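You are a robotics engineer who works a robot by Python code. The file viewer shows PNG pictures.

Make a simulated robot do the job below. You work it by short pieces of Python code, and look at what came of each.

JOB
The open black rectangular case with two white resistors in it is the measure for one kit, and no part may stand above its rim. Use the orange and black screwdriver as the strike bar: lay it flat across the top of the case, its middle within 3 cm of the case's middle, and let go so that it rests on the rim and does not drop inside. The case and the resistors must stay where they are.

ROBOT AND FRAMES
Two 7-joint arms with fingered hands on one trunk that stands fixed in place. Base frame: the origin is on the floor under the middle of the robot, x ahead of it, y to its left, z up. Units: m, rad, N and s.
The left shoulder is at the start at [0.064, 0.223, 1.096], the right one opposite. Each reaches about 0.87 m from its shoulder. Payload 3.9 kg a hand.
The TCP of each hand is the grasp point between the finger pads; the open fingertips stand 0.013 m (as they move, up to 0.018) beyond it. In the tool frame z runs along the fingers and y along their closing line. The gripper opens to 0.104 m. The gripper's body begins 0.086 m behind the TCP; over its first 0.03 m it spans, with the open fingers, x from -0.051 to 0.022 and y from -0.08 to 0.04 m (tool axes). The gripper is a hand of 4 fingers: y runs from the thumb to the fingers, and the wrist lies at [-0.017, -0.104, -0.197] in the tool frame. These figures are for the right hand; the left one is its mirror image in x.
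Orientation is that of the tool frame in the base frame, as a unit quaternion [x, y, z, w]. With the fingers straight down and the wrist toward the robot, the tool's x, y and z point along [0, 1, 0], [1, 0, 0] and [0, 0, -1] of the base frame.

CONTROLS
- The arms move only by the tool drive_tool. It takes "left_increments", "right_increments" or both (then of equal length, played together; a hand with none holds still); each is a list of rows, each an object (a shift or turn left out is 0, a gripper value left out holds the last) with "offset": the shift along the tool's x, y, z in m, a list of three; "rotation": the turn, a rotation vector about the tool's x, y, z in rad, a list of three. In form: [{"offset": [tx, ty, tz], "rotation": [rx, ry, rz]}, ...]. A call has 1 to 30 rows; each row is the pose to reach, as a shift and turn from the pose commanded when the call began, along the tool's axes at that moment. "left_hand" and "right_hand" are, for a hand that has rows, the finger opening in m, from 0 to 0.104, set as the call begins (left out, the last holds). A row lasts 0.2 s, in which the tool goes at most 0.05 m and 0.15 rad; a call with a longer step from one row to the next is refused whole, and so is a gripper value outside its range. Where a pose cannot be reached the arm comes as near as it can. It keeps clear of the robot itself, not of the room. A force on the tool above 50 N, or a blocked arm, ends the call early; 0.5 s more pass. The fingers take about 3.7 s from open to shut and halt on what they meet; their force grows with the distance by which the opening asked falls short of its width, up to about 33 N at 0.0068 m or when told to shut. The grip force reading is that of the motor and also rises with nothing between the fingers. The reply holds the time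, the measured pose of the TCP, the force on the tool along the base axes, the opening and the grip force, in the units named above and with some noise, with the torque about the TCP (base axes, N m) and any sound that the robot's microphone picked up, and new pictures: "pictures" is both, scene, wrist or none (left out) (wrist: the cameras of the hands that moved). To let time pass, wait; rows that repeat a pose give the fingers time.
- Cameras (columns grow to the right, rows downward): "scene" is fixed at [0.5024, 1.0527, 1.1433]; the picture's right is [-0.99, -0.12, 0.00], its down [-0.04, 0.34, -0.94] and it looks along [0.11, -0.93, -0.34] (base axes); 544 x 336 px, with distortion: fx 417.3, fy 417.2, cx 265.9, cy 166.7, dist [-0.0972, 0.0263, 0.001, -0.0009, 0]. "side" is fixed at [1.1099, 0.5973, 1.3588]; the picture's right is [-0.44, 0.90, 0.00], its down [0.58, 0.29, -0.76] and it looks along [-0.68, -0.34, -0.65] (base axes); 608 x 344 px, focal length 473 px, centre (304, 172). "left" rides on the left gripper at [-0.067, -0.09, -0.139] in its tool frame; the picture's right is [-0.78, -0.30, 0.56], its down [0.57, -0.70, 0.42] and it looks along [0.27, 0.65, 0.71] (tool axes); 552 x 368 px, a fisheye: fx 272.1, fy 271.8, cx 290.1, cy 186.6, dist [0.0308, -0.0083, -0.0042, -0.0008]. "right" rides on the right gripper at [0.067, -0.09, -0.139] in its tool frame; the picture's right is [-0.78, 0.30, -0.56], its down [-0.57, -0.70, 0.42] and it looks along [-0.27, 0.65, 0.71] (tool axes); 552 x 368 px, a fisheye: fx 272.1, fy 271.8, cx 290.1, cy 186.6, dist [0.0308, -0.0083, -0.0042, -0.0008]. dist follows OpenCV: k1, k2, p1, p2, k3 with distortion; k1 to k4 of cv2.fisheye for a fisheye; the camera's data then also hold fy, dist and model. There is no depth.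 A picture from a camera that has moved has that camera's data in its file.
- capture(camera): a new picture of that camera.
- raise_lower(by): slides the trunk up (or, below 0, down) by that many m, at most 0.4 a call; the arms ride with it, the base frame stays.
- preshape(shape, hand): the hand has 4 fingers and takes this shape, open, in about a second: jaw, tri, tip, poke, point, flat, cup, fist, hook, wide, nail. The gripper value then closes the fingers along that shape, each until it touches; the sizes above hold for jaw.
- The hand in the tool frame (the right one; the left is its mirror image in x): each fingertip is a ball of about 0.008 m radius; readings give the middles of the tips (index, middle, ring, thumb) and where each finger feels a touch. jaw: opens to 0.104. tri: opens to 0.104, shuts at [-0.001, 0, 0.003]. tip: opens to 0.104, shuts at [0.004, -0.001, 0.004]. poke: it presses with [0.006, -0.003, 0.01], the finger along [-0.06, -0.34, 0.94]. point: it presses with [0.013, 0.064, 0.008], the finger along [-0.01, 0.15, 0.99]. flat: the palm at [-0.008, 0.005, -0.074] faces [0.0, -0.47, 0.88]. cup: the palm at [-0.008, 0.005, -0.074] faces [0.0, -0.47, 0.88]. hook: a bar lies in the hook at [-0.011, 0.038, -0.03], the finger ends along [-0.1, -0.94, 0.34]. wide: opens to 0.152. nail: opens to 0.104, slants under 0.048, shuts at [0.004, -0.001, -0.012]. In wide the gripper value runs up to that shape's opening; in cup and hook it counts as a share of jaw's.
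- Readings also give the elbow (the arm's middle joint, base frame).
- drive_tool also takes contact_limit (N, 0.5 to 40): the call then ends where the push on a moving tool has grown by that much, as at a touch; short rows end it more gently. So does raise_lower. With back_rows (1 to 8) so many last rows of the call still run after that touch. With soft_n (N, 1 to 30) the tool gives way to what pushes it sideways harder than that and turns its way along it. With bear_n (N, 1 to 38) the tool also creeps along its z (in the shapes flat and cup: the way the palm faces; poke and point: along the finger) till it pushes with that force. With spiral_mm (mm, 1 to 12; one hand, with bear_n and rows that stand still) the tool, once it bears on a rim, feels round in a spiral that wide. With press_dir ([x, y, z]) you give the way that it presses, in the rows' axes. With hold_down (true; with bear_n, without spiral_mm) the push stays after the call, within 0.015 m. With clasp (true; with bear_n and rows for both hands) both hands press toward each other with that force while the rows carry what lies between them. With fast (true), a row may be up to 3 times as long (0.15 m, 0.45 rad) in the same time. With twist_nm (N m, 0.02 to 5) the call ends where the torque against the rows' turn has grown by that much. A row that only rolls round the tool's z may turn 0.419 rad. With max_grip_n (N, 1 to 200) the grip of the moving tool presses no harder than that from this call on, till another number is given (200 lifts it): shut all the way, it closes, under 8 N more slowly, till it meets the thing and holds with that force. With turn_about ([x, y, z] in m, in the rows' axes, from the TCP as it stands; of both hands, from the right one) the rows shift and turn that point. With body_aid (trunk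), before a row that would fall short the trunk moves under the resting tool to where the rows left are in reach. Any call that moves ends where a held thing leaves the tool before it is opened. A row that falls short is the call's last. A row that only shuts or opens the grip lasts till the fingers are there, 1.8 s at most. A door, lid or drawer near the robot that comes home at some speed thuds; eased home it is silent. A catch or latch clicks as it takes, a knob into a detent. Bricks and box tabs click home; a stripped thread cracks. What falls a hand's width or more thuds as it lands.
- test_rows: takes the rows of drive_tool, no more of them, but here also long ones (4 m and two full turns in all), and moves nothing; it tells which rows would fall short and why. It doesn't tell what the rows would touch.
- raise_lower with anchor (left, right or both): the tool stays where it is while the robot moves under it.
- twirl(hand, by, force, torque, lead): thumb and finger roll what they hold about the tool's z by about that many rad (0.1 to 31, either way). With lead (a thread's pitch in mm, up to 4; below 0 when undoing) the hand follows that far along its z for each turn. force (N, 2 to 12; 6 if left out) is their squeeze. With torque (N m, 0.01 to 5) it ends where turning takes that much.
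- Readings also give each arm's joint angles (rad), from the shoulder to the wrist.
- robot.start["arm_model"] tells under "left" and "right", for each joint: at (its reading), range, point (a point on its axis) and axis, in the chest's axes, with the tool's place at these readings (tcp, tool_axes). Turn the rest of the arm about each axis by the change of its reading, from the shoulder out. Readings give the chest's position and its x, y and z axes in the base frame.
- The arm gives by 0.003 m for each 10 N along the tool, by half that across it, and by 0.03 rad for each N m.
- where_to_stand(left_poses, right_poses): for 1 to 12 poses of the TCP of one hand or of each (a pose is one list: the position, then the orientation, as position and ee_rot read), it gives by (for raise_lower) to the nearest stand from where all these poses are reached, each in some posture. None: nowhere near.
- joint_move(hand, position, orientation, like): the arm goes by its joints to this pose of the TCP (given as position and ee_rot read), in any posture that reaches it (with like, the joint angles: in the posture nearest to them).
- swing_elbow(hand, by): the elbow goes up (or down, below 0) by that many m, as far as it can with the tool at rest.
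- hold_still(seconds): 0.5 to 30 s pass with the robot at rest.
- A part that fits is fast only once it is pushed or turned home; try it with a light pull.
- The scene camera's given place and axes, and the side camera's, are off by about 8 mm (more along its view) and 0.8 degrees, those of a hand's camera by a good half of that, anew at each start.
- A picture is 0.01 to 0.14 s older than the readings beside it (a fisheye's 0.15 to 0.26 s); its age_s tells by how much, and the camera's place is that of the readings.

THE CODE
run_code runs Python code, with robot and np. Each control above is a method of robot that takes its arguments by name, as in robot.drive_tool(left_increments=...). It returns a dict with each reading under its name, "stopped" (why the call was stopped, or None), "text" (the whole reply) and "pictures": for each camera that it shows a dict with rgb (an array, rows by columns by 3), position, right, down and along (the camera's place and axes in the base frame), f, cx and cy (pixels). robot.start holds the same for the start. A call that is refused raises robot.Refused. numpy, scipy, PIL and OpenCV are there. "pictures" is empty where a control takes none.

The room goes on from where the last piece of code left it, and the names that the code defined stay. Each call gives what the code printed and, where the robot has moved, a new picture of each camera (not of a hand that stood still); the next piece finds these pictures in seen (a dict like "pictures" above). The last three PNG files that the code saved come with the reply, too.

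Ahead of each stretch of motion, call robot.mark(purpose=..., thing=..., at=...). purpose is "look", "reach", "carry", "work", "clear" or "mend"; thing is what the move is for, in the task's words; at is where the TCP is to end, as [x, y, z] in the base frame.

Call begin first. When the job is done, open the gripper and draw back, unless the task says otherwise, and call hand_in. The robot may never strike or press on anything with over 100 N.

Request:
begin()

```text
The code runs in /workdir/runs/start0.
clock: 0.0
left_position: [0.3795, 0.4418, 0.9793]
left_ee_rot: [0.707, 0.708, -0.001, 0.0]
left_contact_force: [0.1, 0.1, 0.2]
left_wrist_torque: [0.01, 0.01, 0.04]
left_gripper_width: 0.1037
left_grasp_force: 0.2
left_shape: jaw
left_fingertips: [[-0.0115, 0.0598, 0.0028], [0.0111, 0.0602, 0.0033], [0.034, 0.0599, -0.0004], [-0.0003, -0.0599, 0.0015]]
left_joint angles: [-0.274, 0.88, 0.806, 2.447, 1.201, -1.728, 0.258]
left_elbow: [0.0207, 0.4551, 0.9311]
right_position: [0.5804, 0.1018, 1.0169]
right_ee_rot: [0.707, 0.707, 0.001, 0.0]
right_contact_force: [-0.9, -0.4, -0.2]
right_wrist_torque: [-0.04, 0.02, -0.03]
right_gripper_width: 0.1036
right_grasp_force: 0.1
right_shape: jaw
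right_fingertips: [[0.0117, 0.059, 0.0033], [-0.0109, 0.0596, 0.004], [-0.0355, 0.0591, -0.0002], [-0.0007, -0.06, 0.0021]]
right_joint angles: [1.689, 0.531, -1.127, 1.365, -2.025, 1.524, -1.984]
right_elbow: [0.3757, -0.2402, 1.1709]
trunk travel left (down, up): [-0.548, 0.392]
chest position: [0.0004, 0.0011, 1.0958]
chest axes: [[1.0, 0.0004, -0.0001], [-0.0004, 1.0, -0.0002], [0.0001, 0.0002, 1.0]]
at 0 s; pictures: scene, right, left, side
```

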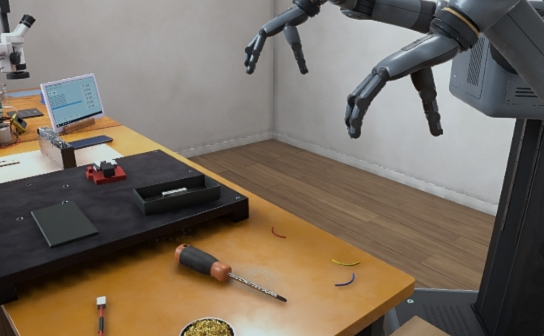

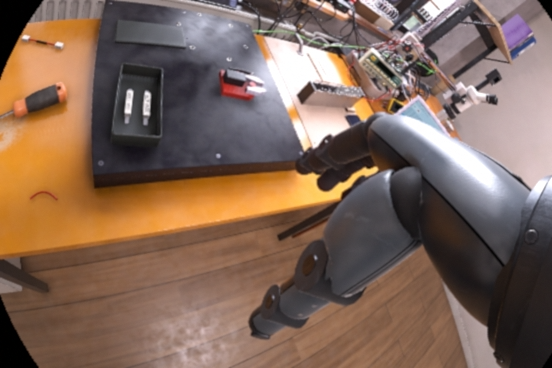

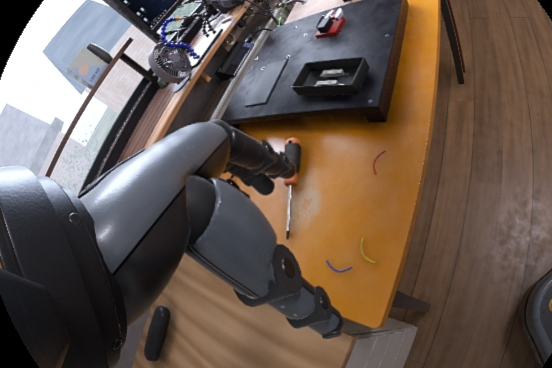

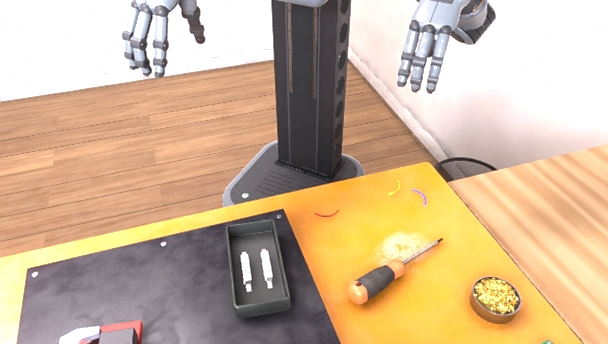

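```python
from PIL import Image
import cv2, json
S=robot.start
print(S.keys())
for k,p in S['pictures'].items():
    print(k,{a:(b if a!='rgb' else b.shape) for a,b in p.items()})
print(S['arm_model'])
def crop(p,box,s,name):
    im=Image.fromarray(p['rgb'].astype(np.uint8)).crop(box)
    im=im.resize((im.width*s,im.height*s),Image.BICUBIC); im.save(name)
P0=S['pictures']
crop(P0['side'],(200,180,480,340),5,'a.png')
crop(P0['scene'],(110,150,310,320),6,'b.png')
crop(P0['right'],(0,40,200,200),6,'c.png')
```

```text
dict_keys(['stopped', 'text', 'clock', 'left_position', 'left_ee_rot', 'left_contact_force', 'left_wrist_torque', 'left_gripper_width', 'left_grasp_force', 'left_shape', 'left_fingertips', 'left_joint angles', 'left_elbow', 'right_position', 'right_ee_rot', 'right_contact_force', 'right_wrist_torque', 'right_gripper_width', 'right_grasp_force', 'right_shape', 'right_fingertips', 'right_joint angles', 'right_elbow', 'trunk travel left (down, up)', 'chest position', 'chest axes', 'pictures', 'arm_model'])
scene {'position': array([0.5024, 1.0527, 1.1433]), 'right': array([-0.9932, -0.1167,  0.    ]), 'down': array([-0.0396,  0.337 , -0.9407]), 'along': array([ 0.1098, -0.9342, -0.3393]), 'f': 417.3, 'cx': 265.9, 'cy': 166.7, 'fy': 417.2, 'dist': array([-0.0972,  0.0263,  0.001 , -0.0009,  0.    ]), 'model': 'radial', 'age_s': 0.061, 'rgb': (336, 544, 3)}
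right {'position': array([0.4903, 0.1677, 1.158 ]), 'right': array([ 0.2978, -0.775 ,  0.5574]), 'down': array([-0.7008, -0.5739, -0.4235]), 'along': array([ 0.6482, -0.2645, -0.714 ]), 'f': 272.1, 'cx': 290.1, 'cy': 186.6, 'fy': 271.8, 'dist': array([ 0.0308, -0.0083, -0.0042, -0.0008]), 'model': 'fisheye', 'age_s': 0.201, 'rgb': (368, 552, 3)}
left {'position': array([0.2905, 0.3755, 1.119 ]), 'right': array([-0.2963, -0.7763, -0.5564]), 'down': array([-0.7027,  0.5717, -0.4235]), 'along': array([ 0.6469,  0.2654, -0.7149]), 'f': 272.1, 'cx': 290.1, 'cy': 186.6, 'fy': 271.8, 'dist': array([ 0.0308, -0.0083, -0.0042, -0.0008]), 'model': 'fisheye', 'age_s': 0.251, 'rgb': (368, 552, 3)}
side {'position': array([1.1099, 0.5973, 1.3588]), 'right': array([-0.4442,  0.8959,  0.    ]), 'down': array([ 0.5831,  0.2891, -0.7592]), 'along': array([-0.6802, -0.3372, -0.6509]), 'f': 472.6, 'cx': 304.0, 'cy': 172.0, 'age_s': 0.05, 'rgb': (344, 608, 3)}
{'left': {'at': [-0.27419, 0.87947, 0.80687, 2.44608, 1.19991, -1.72805, 0.25848], 'range': [[-1.15192, 2.96706], [-0.40143, 2.56563], [-2.56563, 2.56563], [0.03491, 2.51327], [-2.86234, 2.86234], [-2.00713, 2.00713], [-3.00197, 3.00197]], 'point': [[0.0698, 0.1534, 0.0001], [0.0643, 0.2226, 0.0008], [0.0446, 0.2887, -0.0519], [0.0218, 0.4583, -0.164], [0.1082, 0.4573, -0.091], [0.2757, 0.4586, 0.0805], [0.3088, 0.4586, 0.0365]], 'axis': [[0.0, -0.9553, -0.2957], [0.9627, 0.0801, -0.2585], [0.2265, -0.7613, 0.6076], [0.5927, -0.3873, -0.7062], [-0.6691, 0.2512, -0.6994], [-0.203, -0.9671, -0.1531], [-0.6013, -0.0003, 0.799]], 'slides': [False, False, False, False, False, False, False], 'tcp': [0.3801, 0.4418, -0.1161], 'tool_axes': [[-0.0013, 1.0, -0.0006], [1.0, 0.0013, -0.0006], [-0.0006, -0.0006, -1.0]]}, 'right': {'at': [1.69, 0.53058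, -1.12678, 1.36537, -2.02545, 1.52385, -1.98392], 'range': [[-1.15192, 2.96706], [-0.40143, 2.56563], [-2.56563, 2.56563], [0.03491, 2.51327], [-2.86234, 2.86234], [-2.00713, 2.00713], [-3.00197, 3.00197]], 'point': [[0.0698, -0.1537, 0.0001], [0.0902, -0.2164, 0.022], [0.1741, -0.2324, 0.0375], [0.3743, -0.2407, 0.0786], [0.4395, -0.1522, 0.1051], [0.475, 0.0846, 0.1185], [0.5081, 0.0846, 0.0745]], 'axis': [[0.0, -0.9554, 0.2954], [0.119, -0.2933, -0.9486], [0.9666, -0.1842, 0.1782], [-0.205, -0.1382, 0.969], [0.3477, 0.9151, 0.2041], [-0.732, 0.401, -0.5509], [0.6016, 0.0009, -0.7988]], 'slides': [False, False, False, False, False, False, False], 'tcp': [0.5794, 0.1015, -0.0781], 'tool_axes': [[-0.001, 1.0, 0.0004], [1.0, 0.001, -0.0002], [-0.0002, 0.0004, -1.0]]}}
at 0 s; pictures: a.png, b.png, c.png
```

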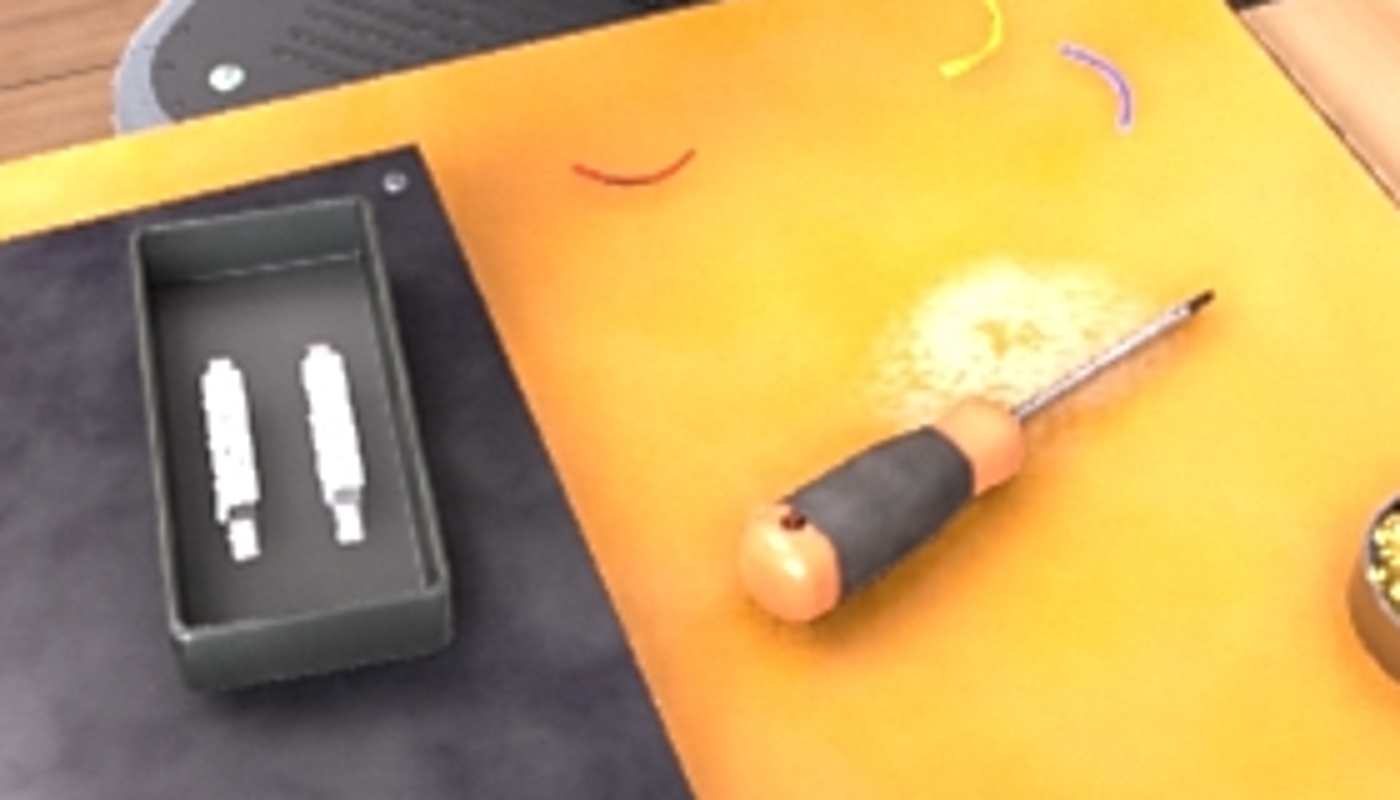

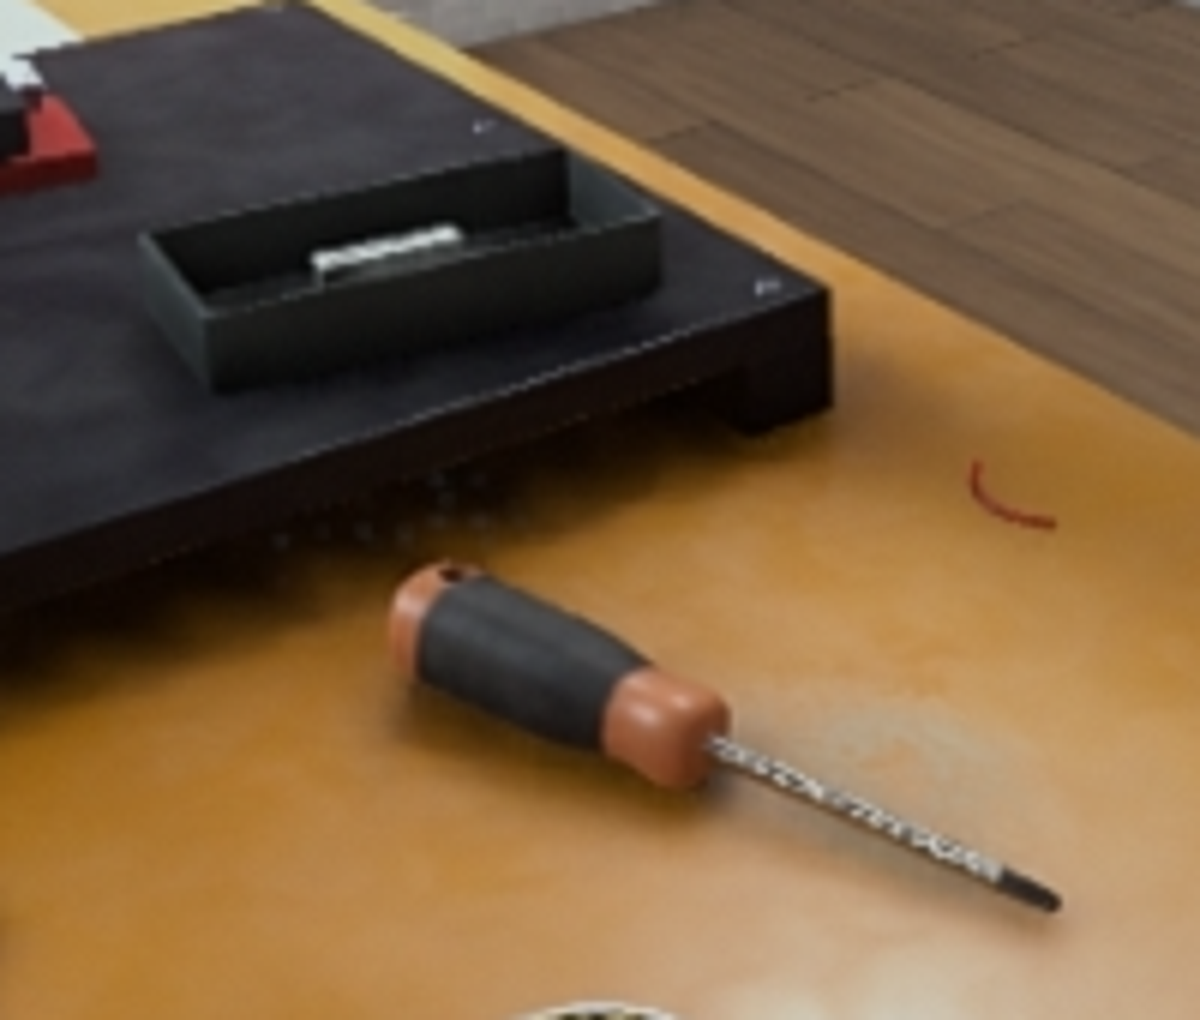

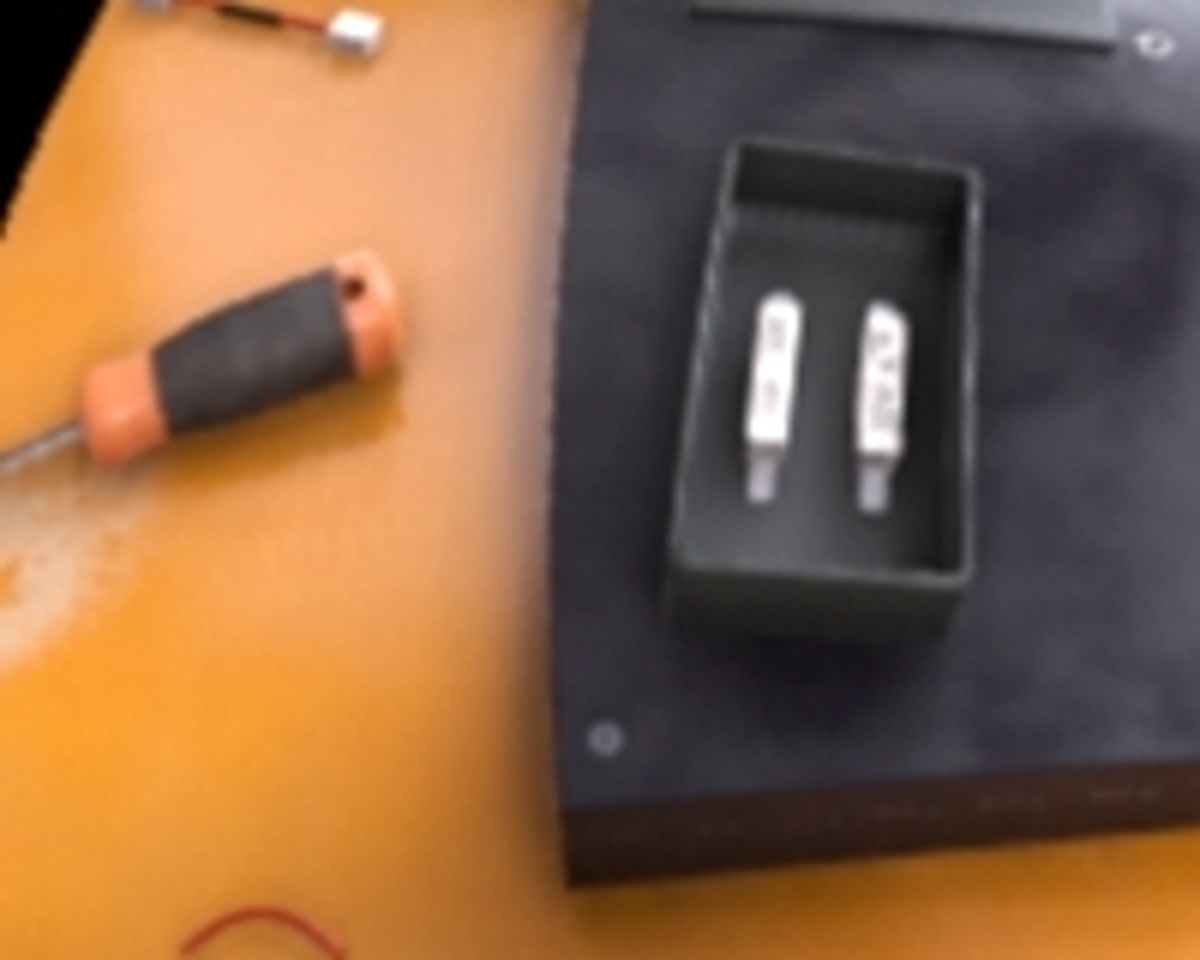

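```python
crop(P0['left'],(260,40,420,160),8,'a.png')
crop(P0['left'],(250,125,410,285),7,'b.png')
crop(P0['side'],(100,0,500,120),3,'c.png')
```

```text
at 0 s; pictures: a.png, b.png, c.png
```

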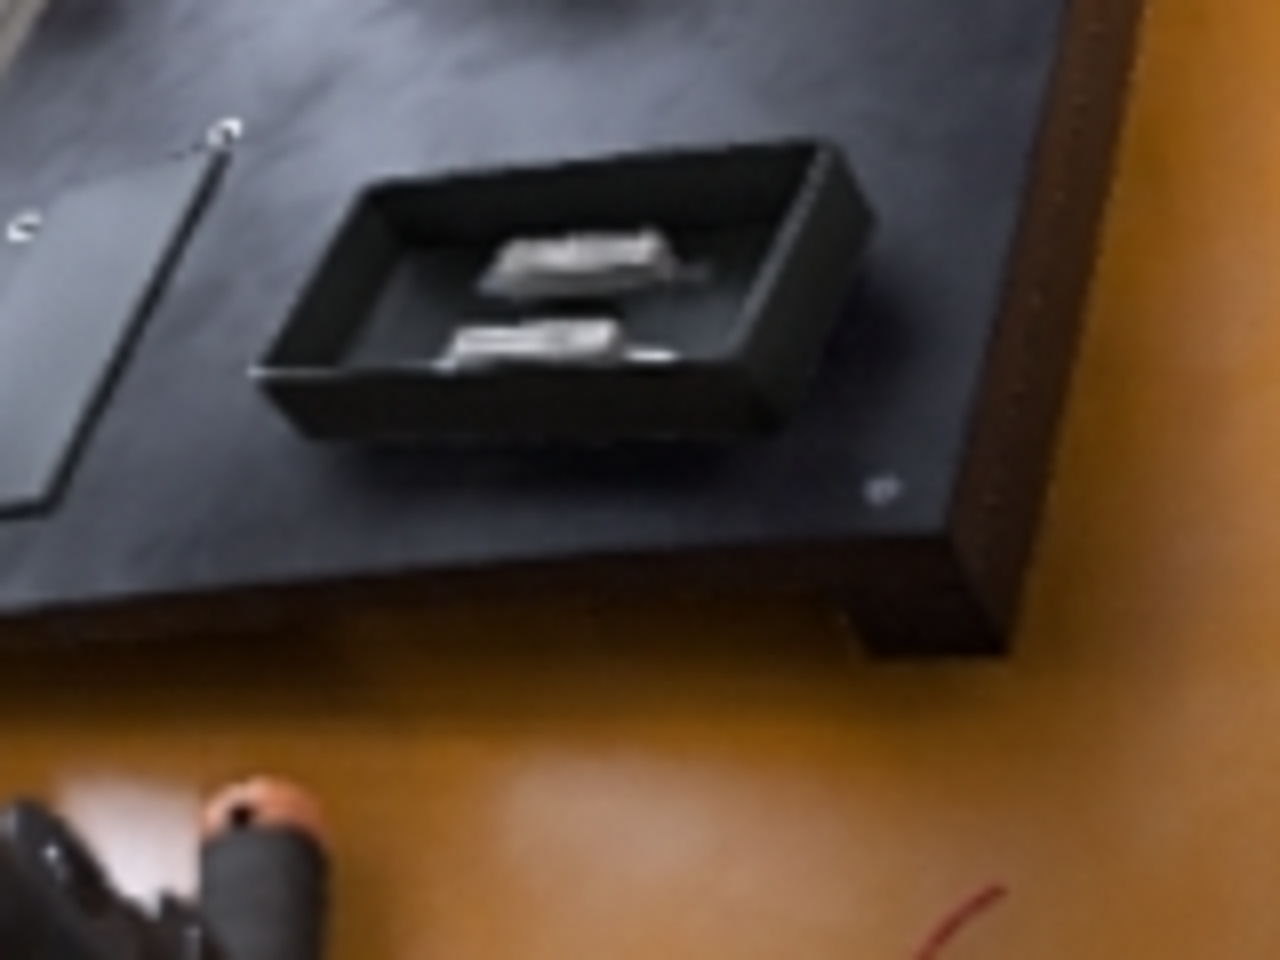

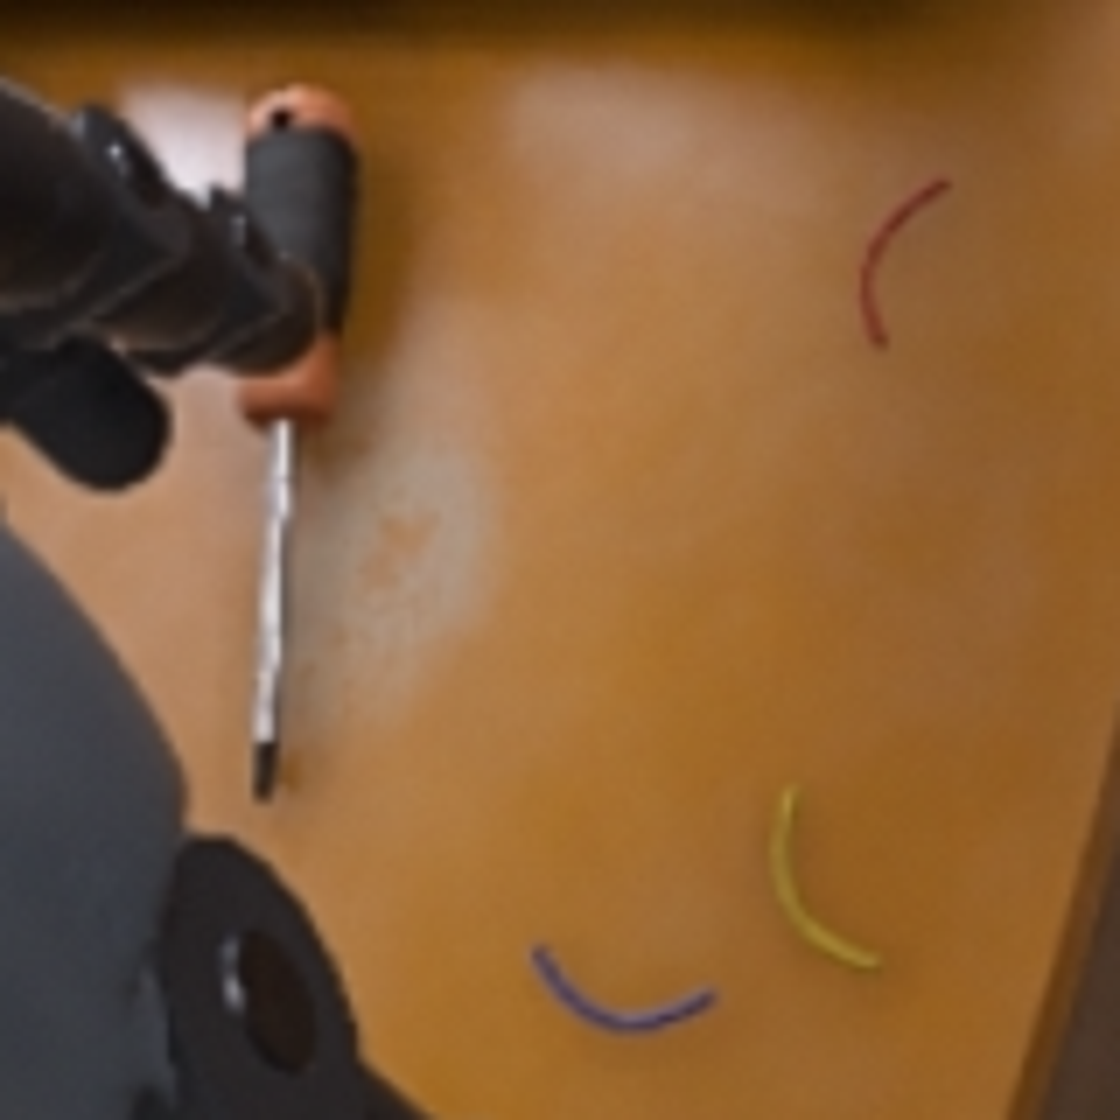

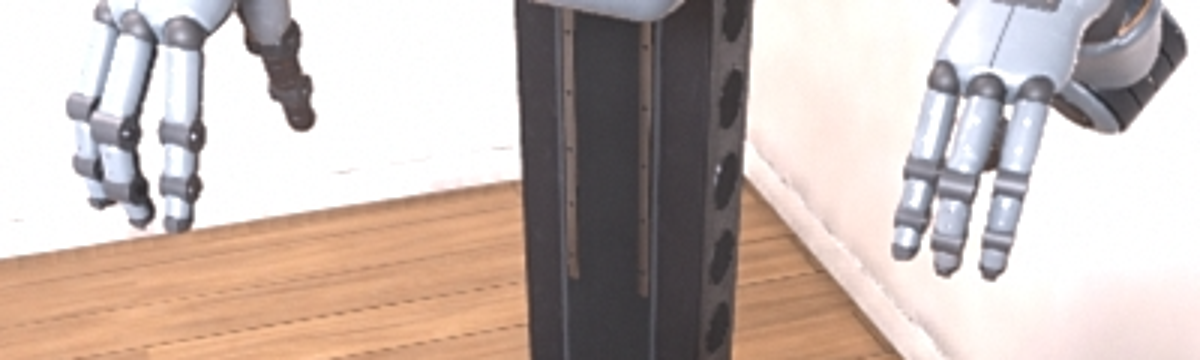

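```python
from scipy.spatial.transform import Rotation as Rot
from scipy.optimize import least_squares
def camR(p):
    R=np.array([p['right'],p['down'],p['along']]).T
    u,_,v=np.linalg.svd(R); return u@v
def proj(p,X,d=np.zeros(6)):
    X=np.atleast_2d(X).astype(float)
    R0=camR(p); R=R0@Rot.from_rotvec(d[3:]).as_matrix()
    c=(X-(np.array(p['position'])+R0@d[:3]))@R
    x=c[:,0]/c[:,2]; y=c[:,1]/c[:,2]
    m=p.get('model')
    if m=='fisheye':
        rr=np.hypot(c[:,0],c[:,1]); th=np.arctan2(rr,c[:,2]); k=p['dist']
        td=th*(1+k[0]*th**2+k[1]*th**4+k[2]*th**6+k[3]*th**8)
        x=c[:,0]/rr*td; y=c[:,1]/rr*td
    elif m=='radial':
        k1,k2,p1,p2,k3=p['dist']; r2=x*x+y*y; g=1+k1*r2+k2*r2**2+k3*r2**3
        x,y=x*g+2*p1*x*y+p2*(r2+2*x*x), y*g+p1*(r2+2*y*y)+2*p2*x*y
    return np.c_[p['f']*x+p['cx'],p.get('fy',p['f'])*y+p['cy']]
def px(o,s): return lambda u,v:(o[0]+u/s-0.5,o[1]+v/s-0.5)
sd=px((200,180),5); sc=px((110,150),6); rt=px((0,40),6); la=px((260,40),8); lb=px((250,125),7); sh=px((100,0),3)
obs={
'NR':dict(side=sd(133,232),scene=sc(563,148),right=rt(968,582),left=la(828,142)),
'NL':dict(side=sd(368,200),scene=sc(660,212),right=rt(673,563),left=la(738,362)),
'FL':dict(side=sd(449,592),scene=sc(208,318),right=rt(735,142),left=la(252,374)),
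'FR':dict(side=sd(180,638),scene=sc(142,235),right=rt(980,172),left=la(368,188)),
'FLb':dict(side=sd(452,645),scene=sc(213,392),left=la(308,437)),
'screw':dict(side=sd(395,181),scene=sc(766,288),right=rt(605,738),left=la(881,489)),
'pc':dict(side=sd(416,145),scene=sc(830,288),right=rt(565,808),left=la(945,530)),
'pcb':dict(scene=sc(833,405),right=rt(568,886),left=la(1008,655)),
'hole':dict(side=sd(793,519),scene=sc(455,574),right=rt(353,289),left=la(240,815)),
'tip':dict(side=sd(1213,293),scene=sc(1060,905),left=lb(263,800)),
'tipb':dict(side=sd(1189,307),scene=sc(1000,877),left=lb(266,742)),
'sh':dict(side=sd(1012,415),scene=sc(712,745),right=rt(84,430),left=lb(283,420)),
'r1':dict(side=sd(574,167),scene=sc(978,462),left=lb(948,183),right=rt(345,955)),
'r2':dict(side=sd(694,151),scene=sc(1055,523),left=lb(882,347),right=rt(182,952)),
'b1':dict(side=sd(1063,48),left=lb(715,995)),
'b2':dict(side=sd(1125,127),left=lb(538,950)),
}
def tipsW(S,h):
    return np.array(S[h+'_position'])+Rot.from_quat(S[h+'_ee_rot']).apply(np.array(S[h+'_fingertips']))
TL=tipsW(S,'left');TR=tipsW(S,'right')
for c in ['side','scene']: print(c,proj(P0[c],TL).round(1),proj(P0[c],TR).round(1))
known=[('side',TL[0],sh(905,247)),('side',TL[1],sh(947,263)),('side',TL[2],sh(992,266)),('side',TR[0],sh(178,219)),('side',TR[1],sh(140,213)),('side',TR[3],sh(301,117))]
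cams=['side','scene','right','left']; names=list(obs)
def res(z):
    D=dict(zip(cams,z[:24].reshape(4,6))); X=z[24:].reshape(-1,3); r=[]
    for i,n in enumerate(names):
        for c,uv in obs[n].items(): r+=list((proj(P0[c],X[i],D[c])[0]-uv)/0.6)
    for c,Xk,uv in known: r+=list((proj(P0[c],Xk,D[c])[0]-uv)/1.5)
    for c in cams:
        k=1 if c in('side','scene') else .55
        r+=list(D[c][:3]/(0.006*k))+list(D[c][3:]/(0.009*k))
    g=dict(zip(names,X))
    zs=[g[n][2] for n in('NR','NL','FL','FR')]; r+=list((zs-np.mean(zs))/0.0007)
    return np.array(r)
z0=np.r_[np.zeros(24),np.tile([.6,.3,.75],len(names))]
o=least_squares(res,z0,loss='soft_l1')
D=dict(zip(cams,o.x[:24].reshape(4,6))); G=dict(zip(names,o.x[24:].reshape(-1,3)))
np.set_printoptions(precision=4,suppress=True)
print(o.cost,np.abs(o.fun).max()); print(D)
for n in names: print(n,G[n])
for a,b in [('NR','NL'),('FR','FL'),('NL','FL'),('NR','FR'),('tip','sh'),('hole','sh')]: print(a,b,np.linalg.norm(G[a]-G[b]))
crop(P0['scene'],(230,0,460,150),5,'c.png')
```

```text
side [[396.1  79.5]
 [409.6  83.1]
 [424.1  84.2]
 [423.2  49.8]] [[154.1  70.4]
 [142.2  67.7]
 [129.2  61.7]
 [195.   37.2]]
scene [[354.8 133.7]
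 [355.9 138.1]
 [357.7 140. ]
 [436.6 137.6]] [[254.2  78. ]
 [255.3  77. ]
 [257.   73.9]
 [307.2  77.8]]
20.306351830213003 2.198248203193537
{'side': array([-0.0067, -0.0021,  0.0029,  0.0032, -0.0016, -0.0009]), 'scene': array([ 0.002 ,  0.0018,  0.0123, -0.0089,  0.0059,  0.0037]), 'right': array([-0.0013,  0.0001, -0.001 , -0.0021, -0.0052,  0.0005]), 'left': array([-0.0064,  0.001 , -0.0036, -0.001 , -0.0046, -0.0109])}
NR [0.7177 0.2612 0.8253]
NL [0.672  0.3174 0.8252]
FL [0.7881 0.4077 0.8253]
FR [0.8325 0.3514 0.8255]
FLb [0.7884 0.4077 0.8007]
screw [0.6394 0.3088 0.7982]
pc [0.6196 0.3051 0.7966]
pcb [0.6188 0.3056 0.7546]
hole [0.6965 0.4734 0.7849]
tip [0.5274 0.5598 0.7575]
tipb [0.541  0.5538 0.7599]
sh [0.6177 0.5153 0.7657]
r1 [0.5675 0.3399 0.7542]
r2 [0.5402 0.3754 0.7538]
b1 [0.4274 0.4783 0.7534]
b2 [0.4579 0.5109 0.7526]
NR NL 0.07237407345813025
FR FL 0.0716392998021854
NL FL 0.14712414493252635
NR FR 0.14600269109830238
tip sh 0.10106257199937192
hole sh 0.09127128982756186
at 0 s; pictures: c.png
```

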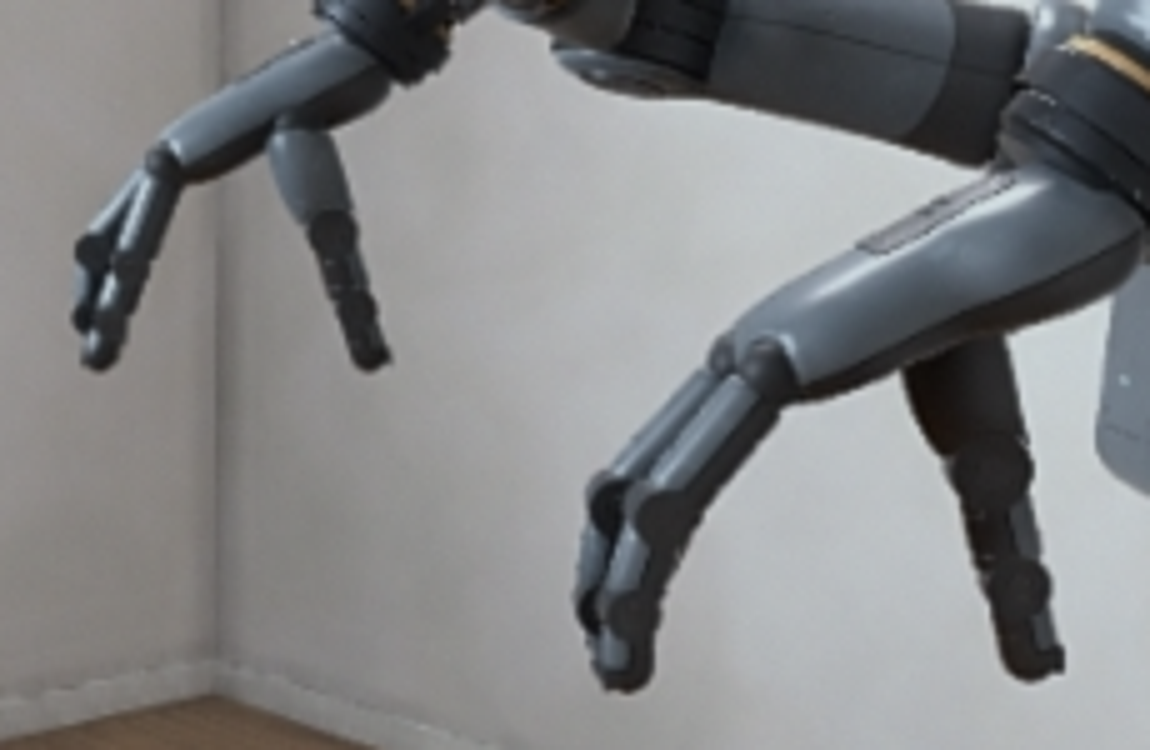

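```python
s2=px((230,0),5)
known+= [('scene',TR[0],s2(100,352)),('scene',TR[3],s2(370,353)),('scene',TL[2],s2(626,666)),('scene',TL[3],s2(1032,655))]
o=least_squares(res,o.x,loss='soft_l1')
D=dict(zip(cams,o.x[:24].reshape(4,6))); G=dict(zip(names,o.x[24:].reshape(-1,3)))
print(o.cost,np.abs(o.fun).max()); print(D)
for n in names: print(n,G[n])
def avg(c,n=6):
    L=[robot.capture(camera=c)['pictures'][c] for _ in range(n)]
    p=dict(L[-1]); p['rgb']=np.mean([q['rgb'].astype(float) for q in L],0)
    for k in ('position','right','down','along'): p[k]=np.mean([q[k] for q in L],0)
    return p
A0={c:avg(c,4) for c in cams}
crop(A0['side'],(340,228,450,312),12,'a.png')
crop(A0['scene'],(168,235,292,310),11,'b.png')
crop(A0['right'],(0,70,80,130),14,'c.png')
Rdown=Rot.from_matrix(np.array([[0,1,0],[1,0,0],[0,0,-1]]).T)
def Ryaw(deg): return Rot.from_euler('z',deg,degrees=True)*Rdown
C=np.mean([G[n] for n in('NR','NL','FL','FR')],0); ax=(G['FL']+G['FR']-G['NL']-G['NR']); ax/=np.linalg.norm(ax)
u=G['tip']-G['sh']; u/=np.linalg.norm(u)
print(C,np.degrees(np.arctan2(ax[1],ax[0])),u,np.degrees(np.arctan2(u[1],u[0])))
g=G['sh']-0.06*u
for nm,p,y in [('grasp',g,64),('B',C-0.06*ax+[0,0,.018],-52),('B2',C+0.06*ax+[0,0,.018],128),('A',C+[0.022,-0.028,.018],38)]:
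    print(nm,p,robot.where_to_stand(left_poses=[list(p)+list(Ryaw(y).as_quat())])['text'])
```

```text
21.24246316442173 2.286170434371435
{'side': array([-0.0068, -0.0026,  0.0031,  0.0021, -0.0015, -0.0009]), 'scene': array([ 0.003 ,  0.002 ,  0.0137, -0.0108,  0.006 ,  0.0047]), 'right': array([-0.0017,  0.0013, -0.0006, -0.0036, -0.0056,  0.0004]), 'left': array([-0.0052,  0.0017, -0.0036, -0.0018, -0.0043, -0.0089])}
NR [0.7167 0.2605 0.8236]
NL [0.671  0.3168 0.8235]
FL [0.7872 0.4071 0.8235]
FR [0.8316 0.3507 0.8237]
FLb [0.7876 0.4071 0.7989]
screw [0.6384 0.3083 0.7965]
pc [0.6186 0.3046 0.7948]
pcb [0.6179 0.3052 0.7526]
hole [0.6956 0.473  0.7833]
tip [0.5265 0.5598 0.7562]
tipb [0.5401 0.5538 0.7586]
sh [0.6168 0.515  0.7642]
r1 [0.5665 0.3395 0.7524]
r2 [0.5392 0.3751 0.7521]
b1 [0.4264 0.4783 0.7519]
b2 [0.457  0.5108 0.7512]
[0.7516 0.3338 0.8236] 37.99111744456515 [-0.8931  0.4428 -0.079 ] 153.6282913763325
grasp [0.6704 0.4884 0.769 ] by: -0.1
B [0.7043 0.2968 0.8415] by: None
B2 [0.7989 0.3707 0.8416] by: None
A [0.7736 0.3058 0.8416] by: None
at 0 s; pictures: scene, side, a.png, b.png, c.png
```

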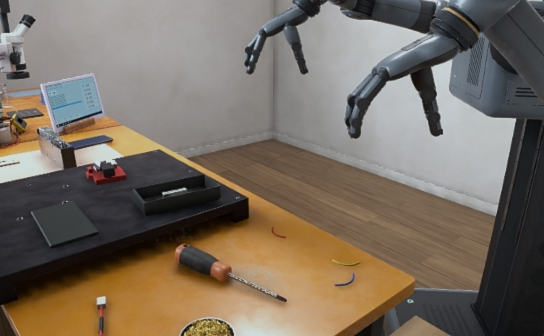

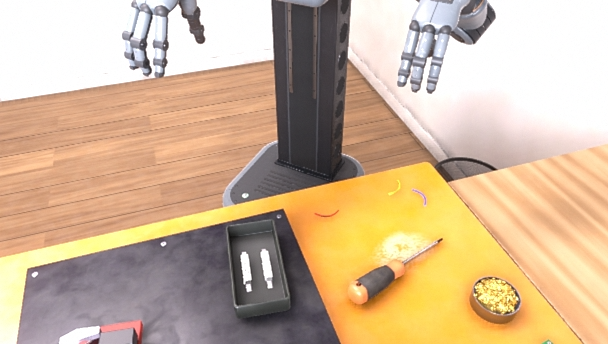

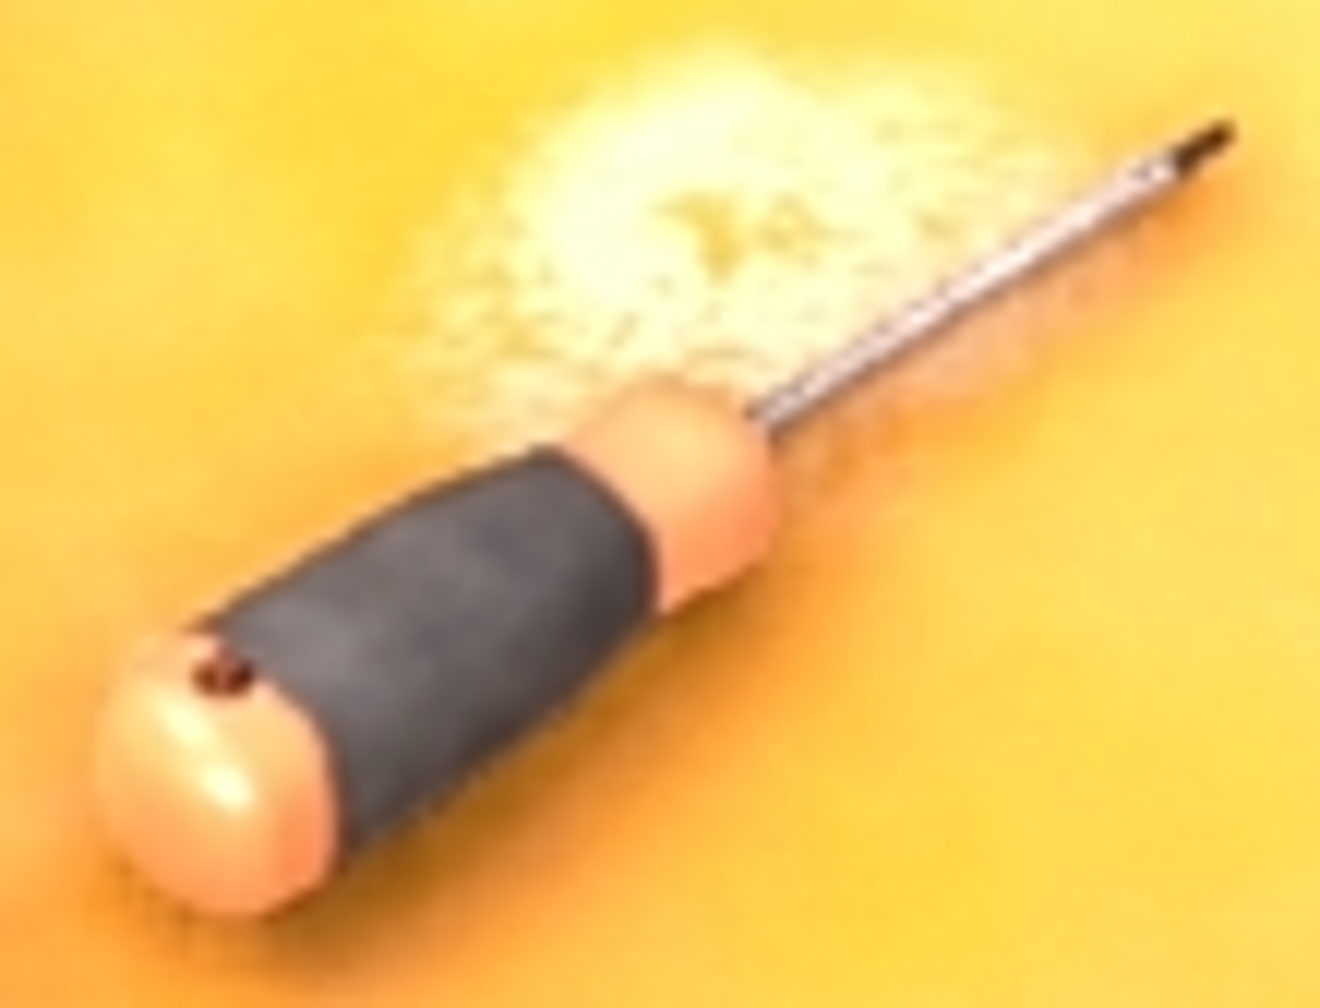

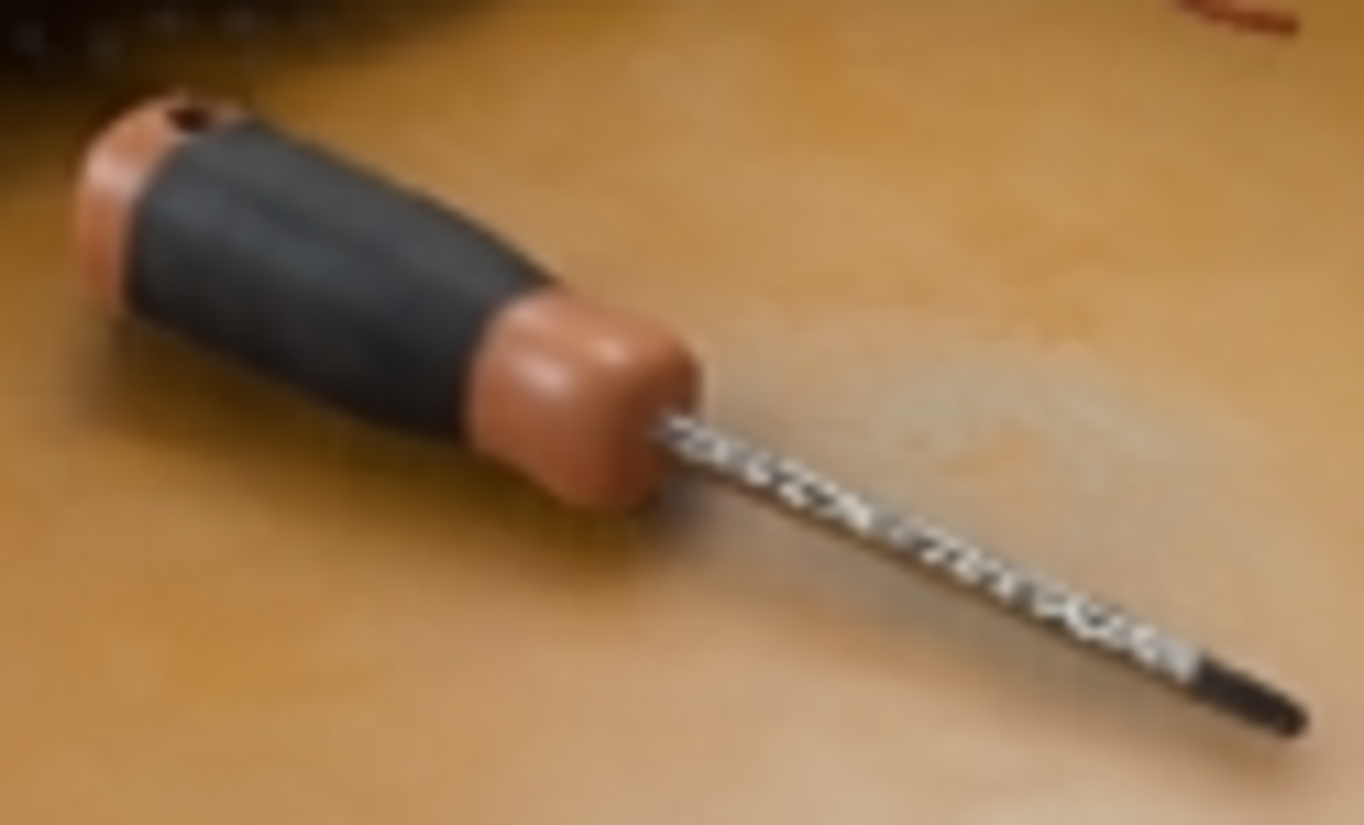

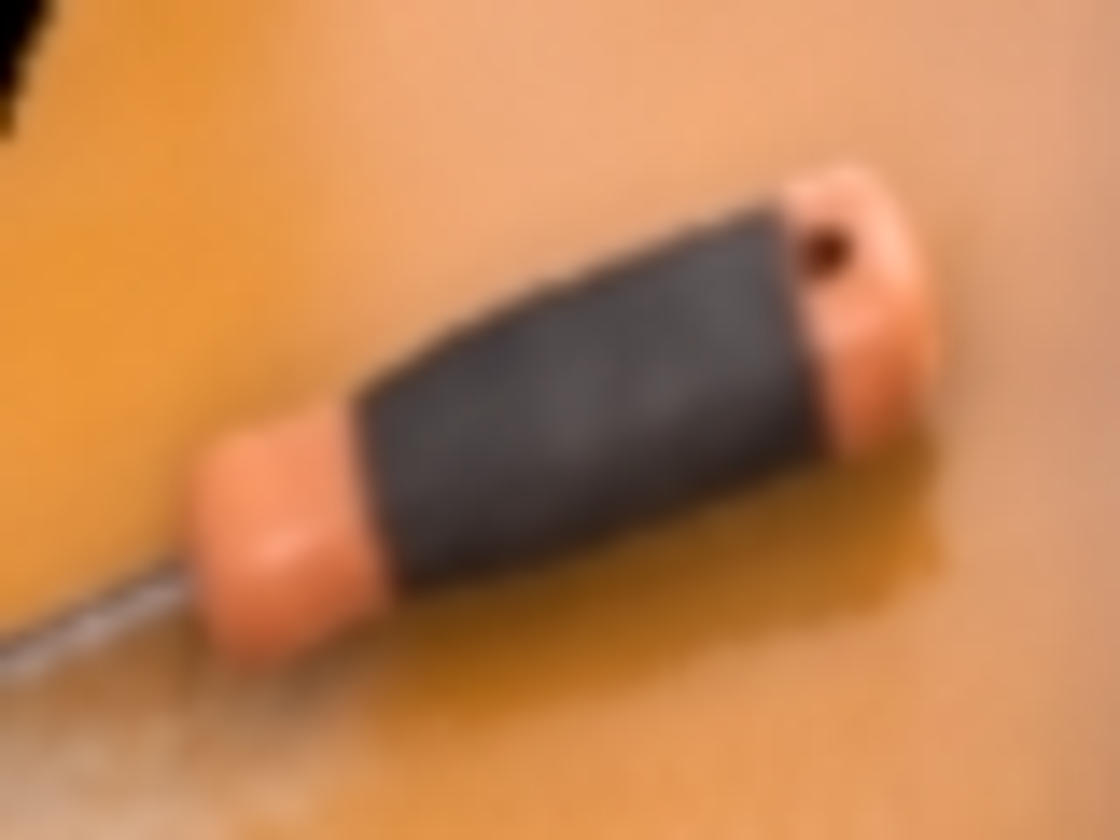

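```python
AM=S['arm_model']['left']
at=np.array(AM['at']); rng=np.array(AM['range']); pts=np.array(AM['point']); axs=np.array(AM['axis']); axs/=np.linalg.norm(axs,axis=1)[:,None]
tcp0=np.array(AM['tcp']); T0=np.array(AM['tool_axes']).T
def rod(a,t):
    K=np.array([[0,-a[2],a[1]],[a[2],0,-a[0]],[-a[1],a[0],0]]); return np.eye(3)+np.sin(t)*K+(1-np.cos(t))*K@K
def fk(q,full=False):
    R=np.eye(3);t=np.zeros(3);P=[];A=[]
    for i in range(7):
        P.append(R@pts[i]+t);A.append(R@axs[i])
        Ri=rod(axs[i],q[i]-at[i]); ti=pts[i]-Ri@pts[i]
        t=R@ti+t;R=R@Ri
    if full: return R@tcp0+t,R@T0,np.array(P),np.array(A)
    return R@tcp0+t,R@T0
def ik(p,R,cz,q0,m=0.05,it=120):
    q=np.array(q0,float);pt=np.array(p)-[0,0,cz];Rm=R.as_matrix()
    for _ in range(it):
        x,Rq,P,A=fk(q,True)
        e=np.r_[pt-x,0.25*cv2.Rodrigues(Rm@Rq.T)[0].ravel()]
        if np.linalg.norm(e)<2e-4:break
        J=np.r_[np.cross(A,x-P).T,0.25*A.T]
        for k in range(3):
            dq=J.T@np.linalg.solve(J@J.T+1e-4*np.eye(6),e)
            bad=((q<=rng[:,0]+m+1e-6)&(dq<0))|((q>=rng[:,1]-m-1e-6)&(dq>0))
            if not bad.any():break
            J[:,bad]=0
        dq*=min(1,0.2/max(1e-9,np.abs(dq).max()))
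        q=np.clip(q+dq,rng[:,0]+m,rng[:,1]-m)
    return q,np.linalg.norm(e)
rs=np.random.RandomState(0)
def best(p,R,cz,n=6):
    L=[ik(p,R,cz,at if i==0 else rs.uniform(rng[:,0],rng[:,1])*0.7) for i in range(n)]
    return min(L,key=lambda a:a[1])
for nm,p,y in [('grasp',g,64),('B',C-0.06*ax+[0,0,.018],-52),('A',C+[0.022,-0.028,.018],38)]:
    for cz in (1.096,1.0):
        print(nm,cz,best(p,Ryaw(y),cz))
print(np.linalg.norm(np.diff(pts,axis=0),axis=1))
```

```text
grasp 1.096 (array([ 0.6738,  0.3255,  0.2024,  1.0237, -0.3402, -1.3702,  0.9816]), np.float64(6.911244561094992e-06))
grasp 1.0 (array([ 0.9105,  0.1445,  0.6169,  1.0795, -0.7182, -1.4354,  0.6932]), np.float64(1.8014047066799493e-06))
B 1.096 (array([ 0.8834,  0.637 , -0.0251,  0.7225, -2.0364,  1.4068,  2.0144]), np.float64(3.6486070379033027e-06))
B 1.0 (array([1.2759, 0.1104, 1.294 , 1.0365, 2.8123, 1.8313, 1.6381]), np.float64(6.537424429629087e-07))
A 1.096 (array([ 1.0369,  0.0101,  0.7824,  1.037 ,  2.4437,  1.2624, -2.8682]), np.float64(1.2027999835887897e-05))
A 1.0 (array([ 1.3602, -0.0737,  0.9655,  0.7582, -1.0311, -1.2601,  0.4697]), np.float64(3.523866596133623e-06))
[0.0694 0.0868 0.2046 0.1131 0.2397 0.0551]
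at 0 s; pictures: none, as the robot has not moved
```

```python
cmd_p=np.array(S['left_position']); cmd_R=Rot.from_quat(S['left_ee_rot'])
def rows_of(poses,p0=None,R0=None):
    p0=cmd_p if p0 is None else p0; R0=cmd_R if R0 is None else R0
    return [dict(offset=[float(v) for v in R0.inv().apply(np.array(p)-p0)],rotation=[float(v) for v in (R0.inv()*R).as_rotvec()]) for p,R in poses]
up=np.array([0,0,1.])
pB=C-0.06*ax+[0,0,.018]; pA=C+[0.022,-0.028,.018]
base=[(g+0.08*up,Ryaw(64)),(g,Ryaw(64)),(g+0.11*up,Ryaw(64))]
print(robot.test_rows(left_increments=rows_of(base+[((g+pB)/2+0.08*up,Ryaw(6)),(pB+0.04*up,Ryaw(-52)),(pB,Ryaw(-52))]))['text'])
print(robot.test_rows(left_increments=rows_of(base+[(pA+0.04*up,Ryaw(38)),(pA,Ryaw(38))]))['text'])
for lean in (-20,-10,10,20,30):
  for nm,p,y in [('grasp',g,64),('B',pB,-52),('A',pA,38)]:
    R=Ryaw(y)*Rot.from_euler('x',-lean,degrees=True)
    print(lean,nm,R.apply([0,0,1]),robot.where_to_stand(left_poses=[list(p)+list(R.as_quat())])['text'])
```

```text
every row is in reach
left fingertips at the last pose, as now bent (base frame): [[0.732, 0.243, 0.839], [0.751, 0.257, 0.838], [0.77, 0.271, 0.842], [0.668, 0.344, 0.841]]
every row is in reach
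left fingertips at the last pose, as now bent (base frame): [[0.828, 0.333, 0.839], [0.815, 0.352, 0.838], [0.8, 0.37, 0.842], [0.727, 0.269, 0.841]]
-20 grasp [-0.1499 -0.3074 -0.9397] by: None
-20 B [-0.2106  0.2695 -0.9397] by: None
-20 A [-0.2695 -0.2106 -0.9397] by: None
-10 grasp [-0.0761 -0.1561 -0.9848] by: -0.1
-10 B [-0.1069  0.1368 -0.9848] by: None
-10 A [-0.1368 -0.1069 -0.9848] by: None
10 grasp [ 0.0761  0.1561 -0.9848] by: -0.1
10 B [ 0.1069 -0.1368 -0.9848] by: 0.0
10 A [ 0.1368  0.1069 -0.9848] by: 0.0
20 grasp [ 0.1499  0.3074 -0.9397] by: -0.1
20 B [ 0.2106 -0.2695 -0.9397] by: -0.1
20 A [ 0.2695  0.2106 -0.9397] by: -0.1
30 grasp [ 0.2192  0.4494 -0.866 ] by: -0.2
30 B [ 0.3078 -0.394  -0.866 ] by: -0.1
30 A [ 0.394   0.3078 -0.866 ] by: -0.1
at 0 s; pictures: scene, side
```

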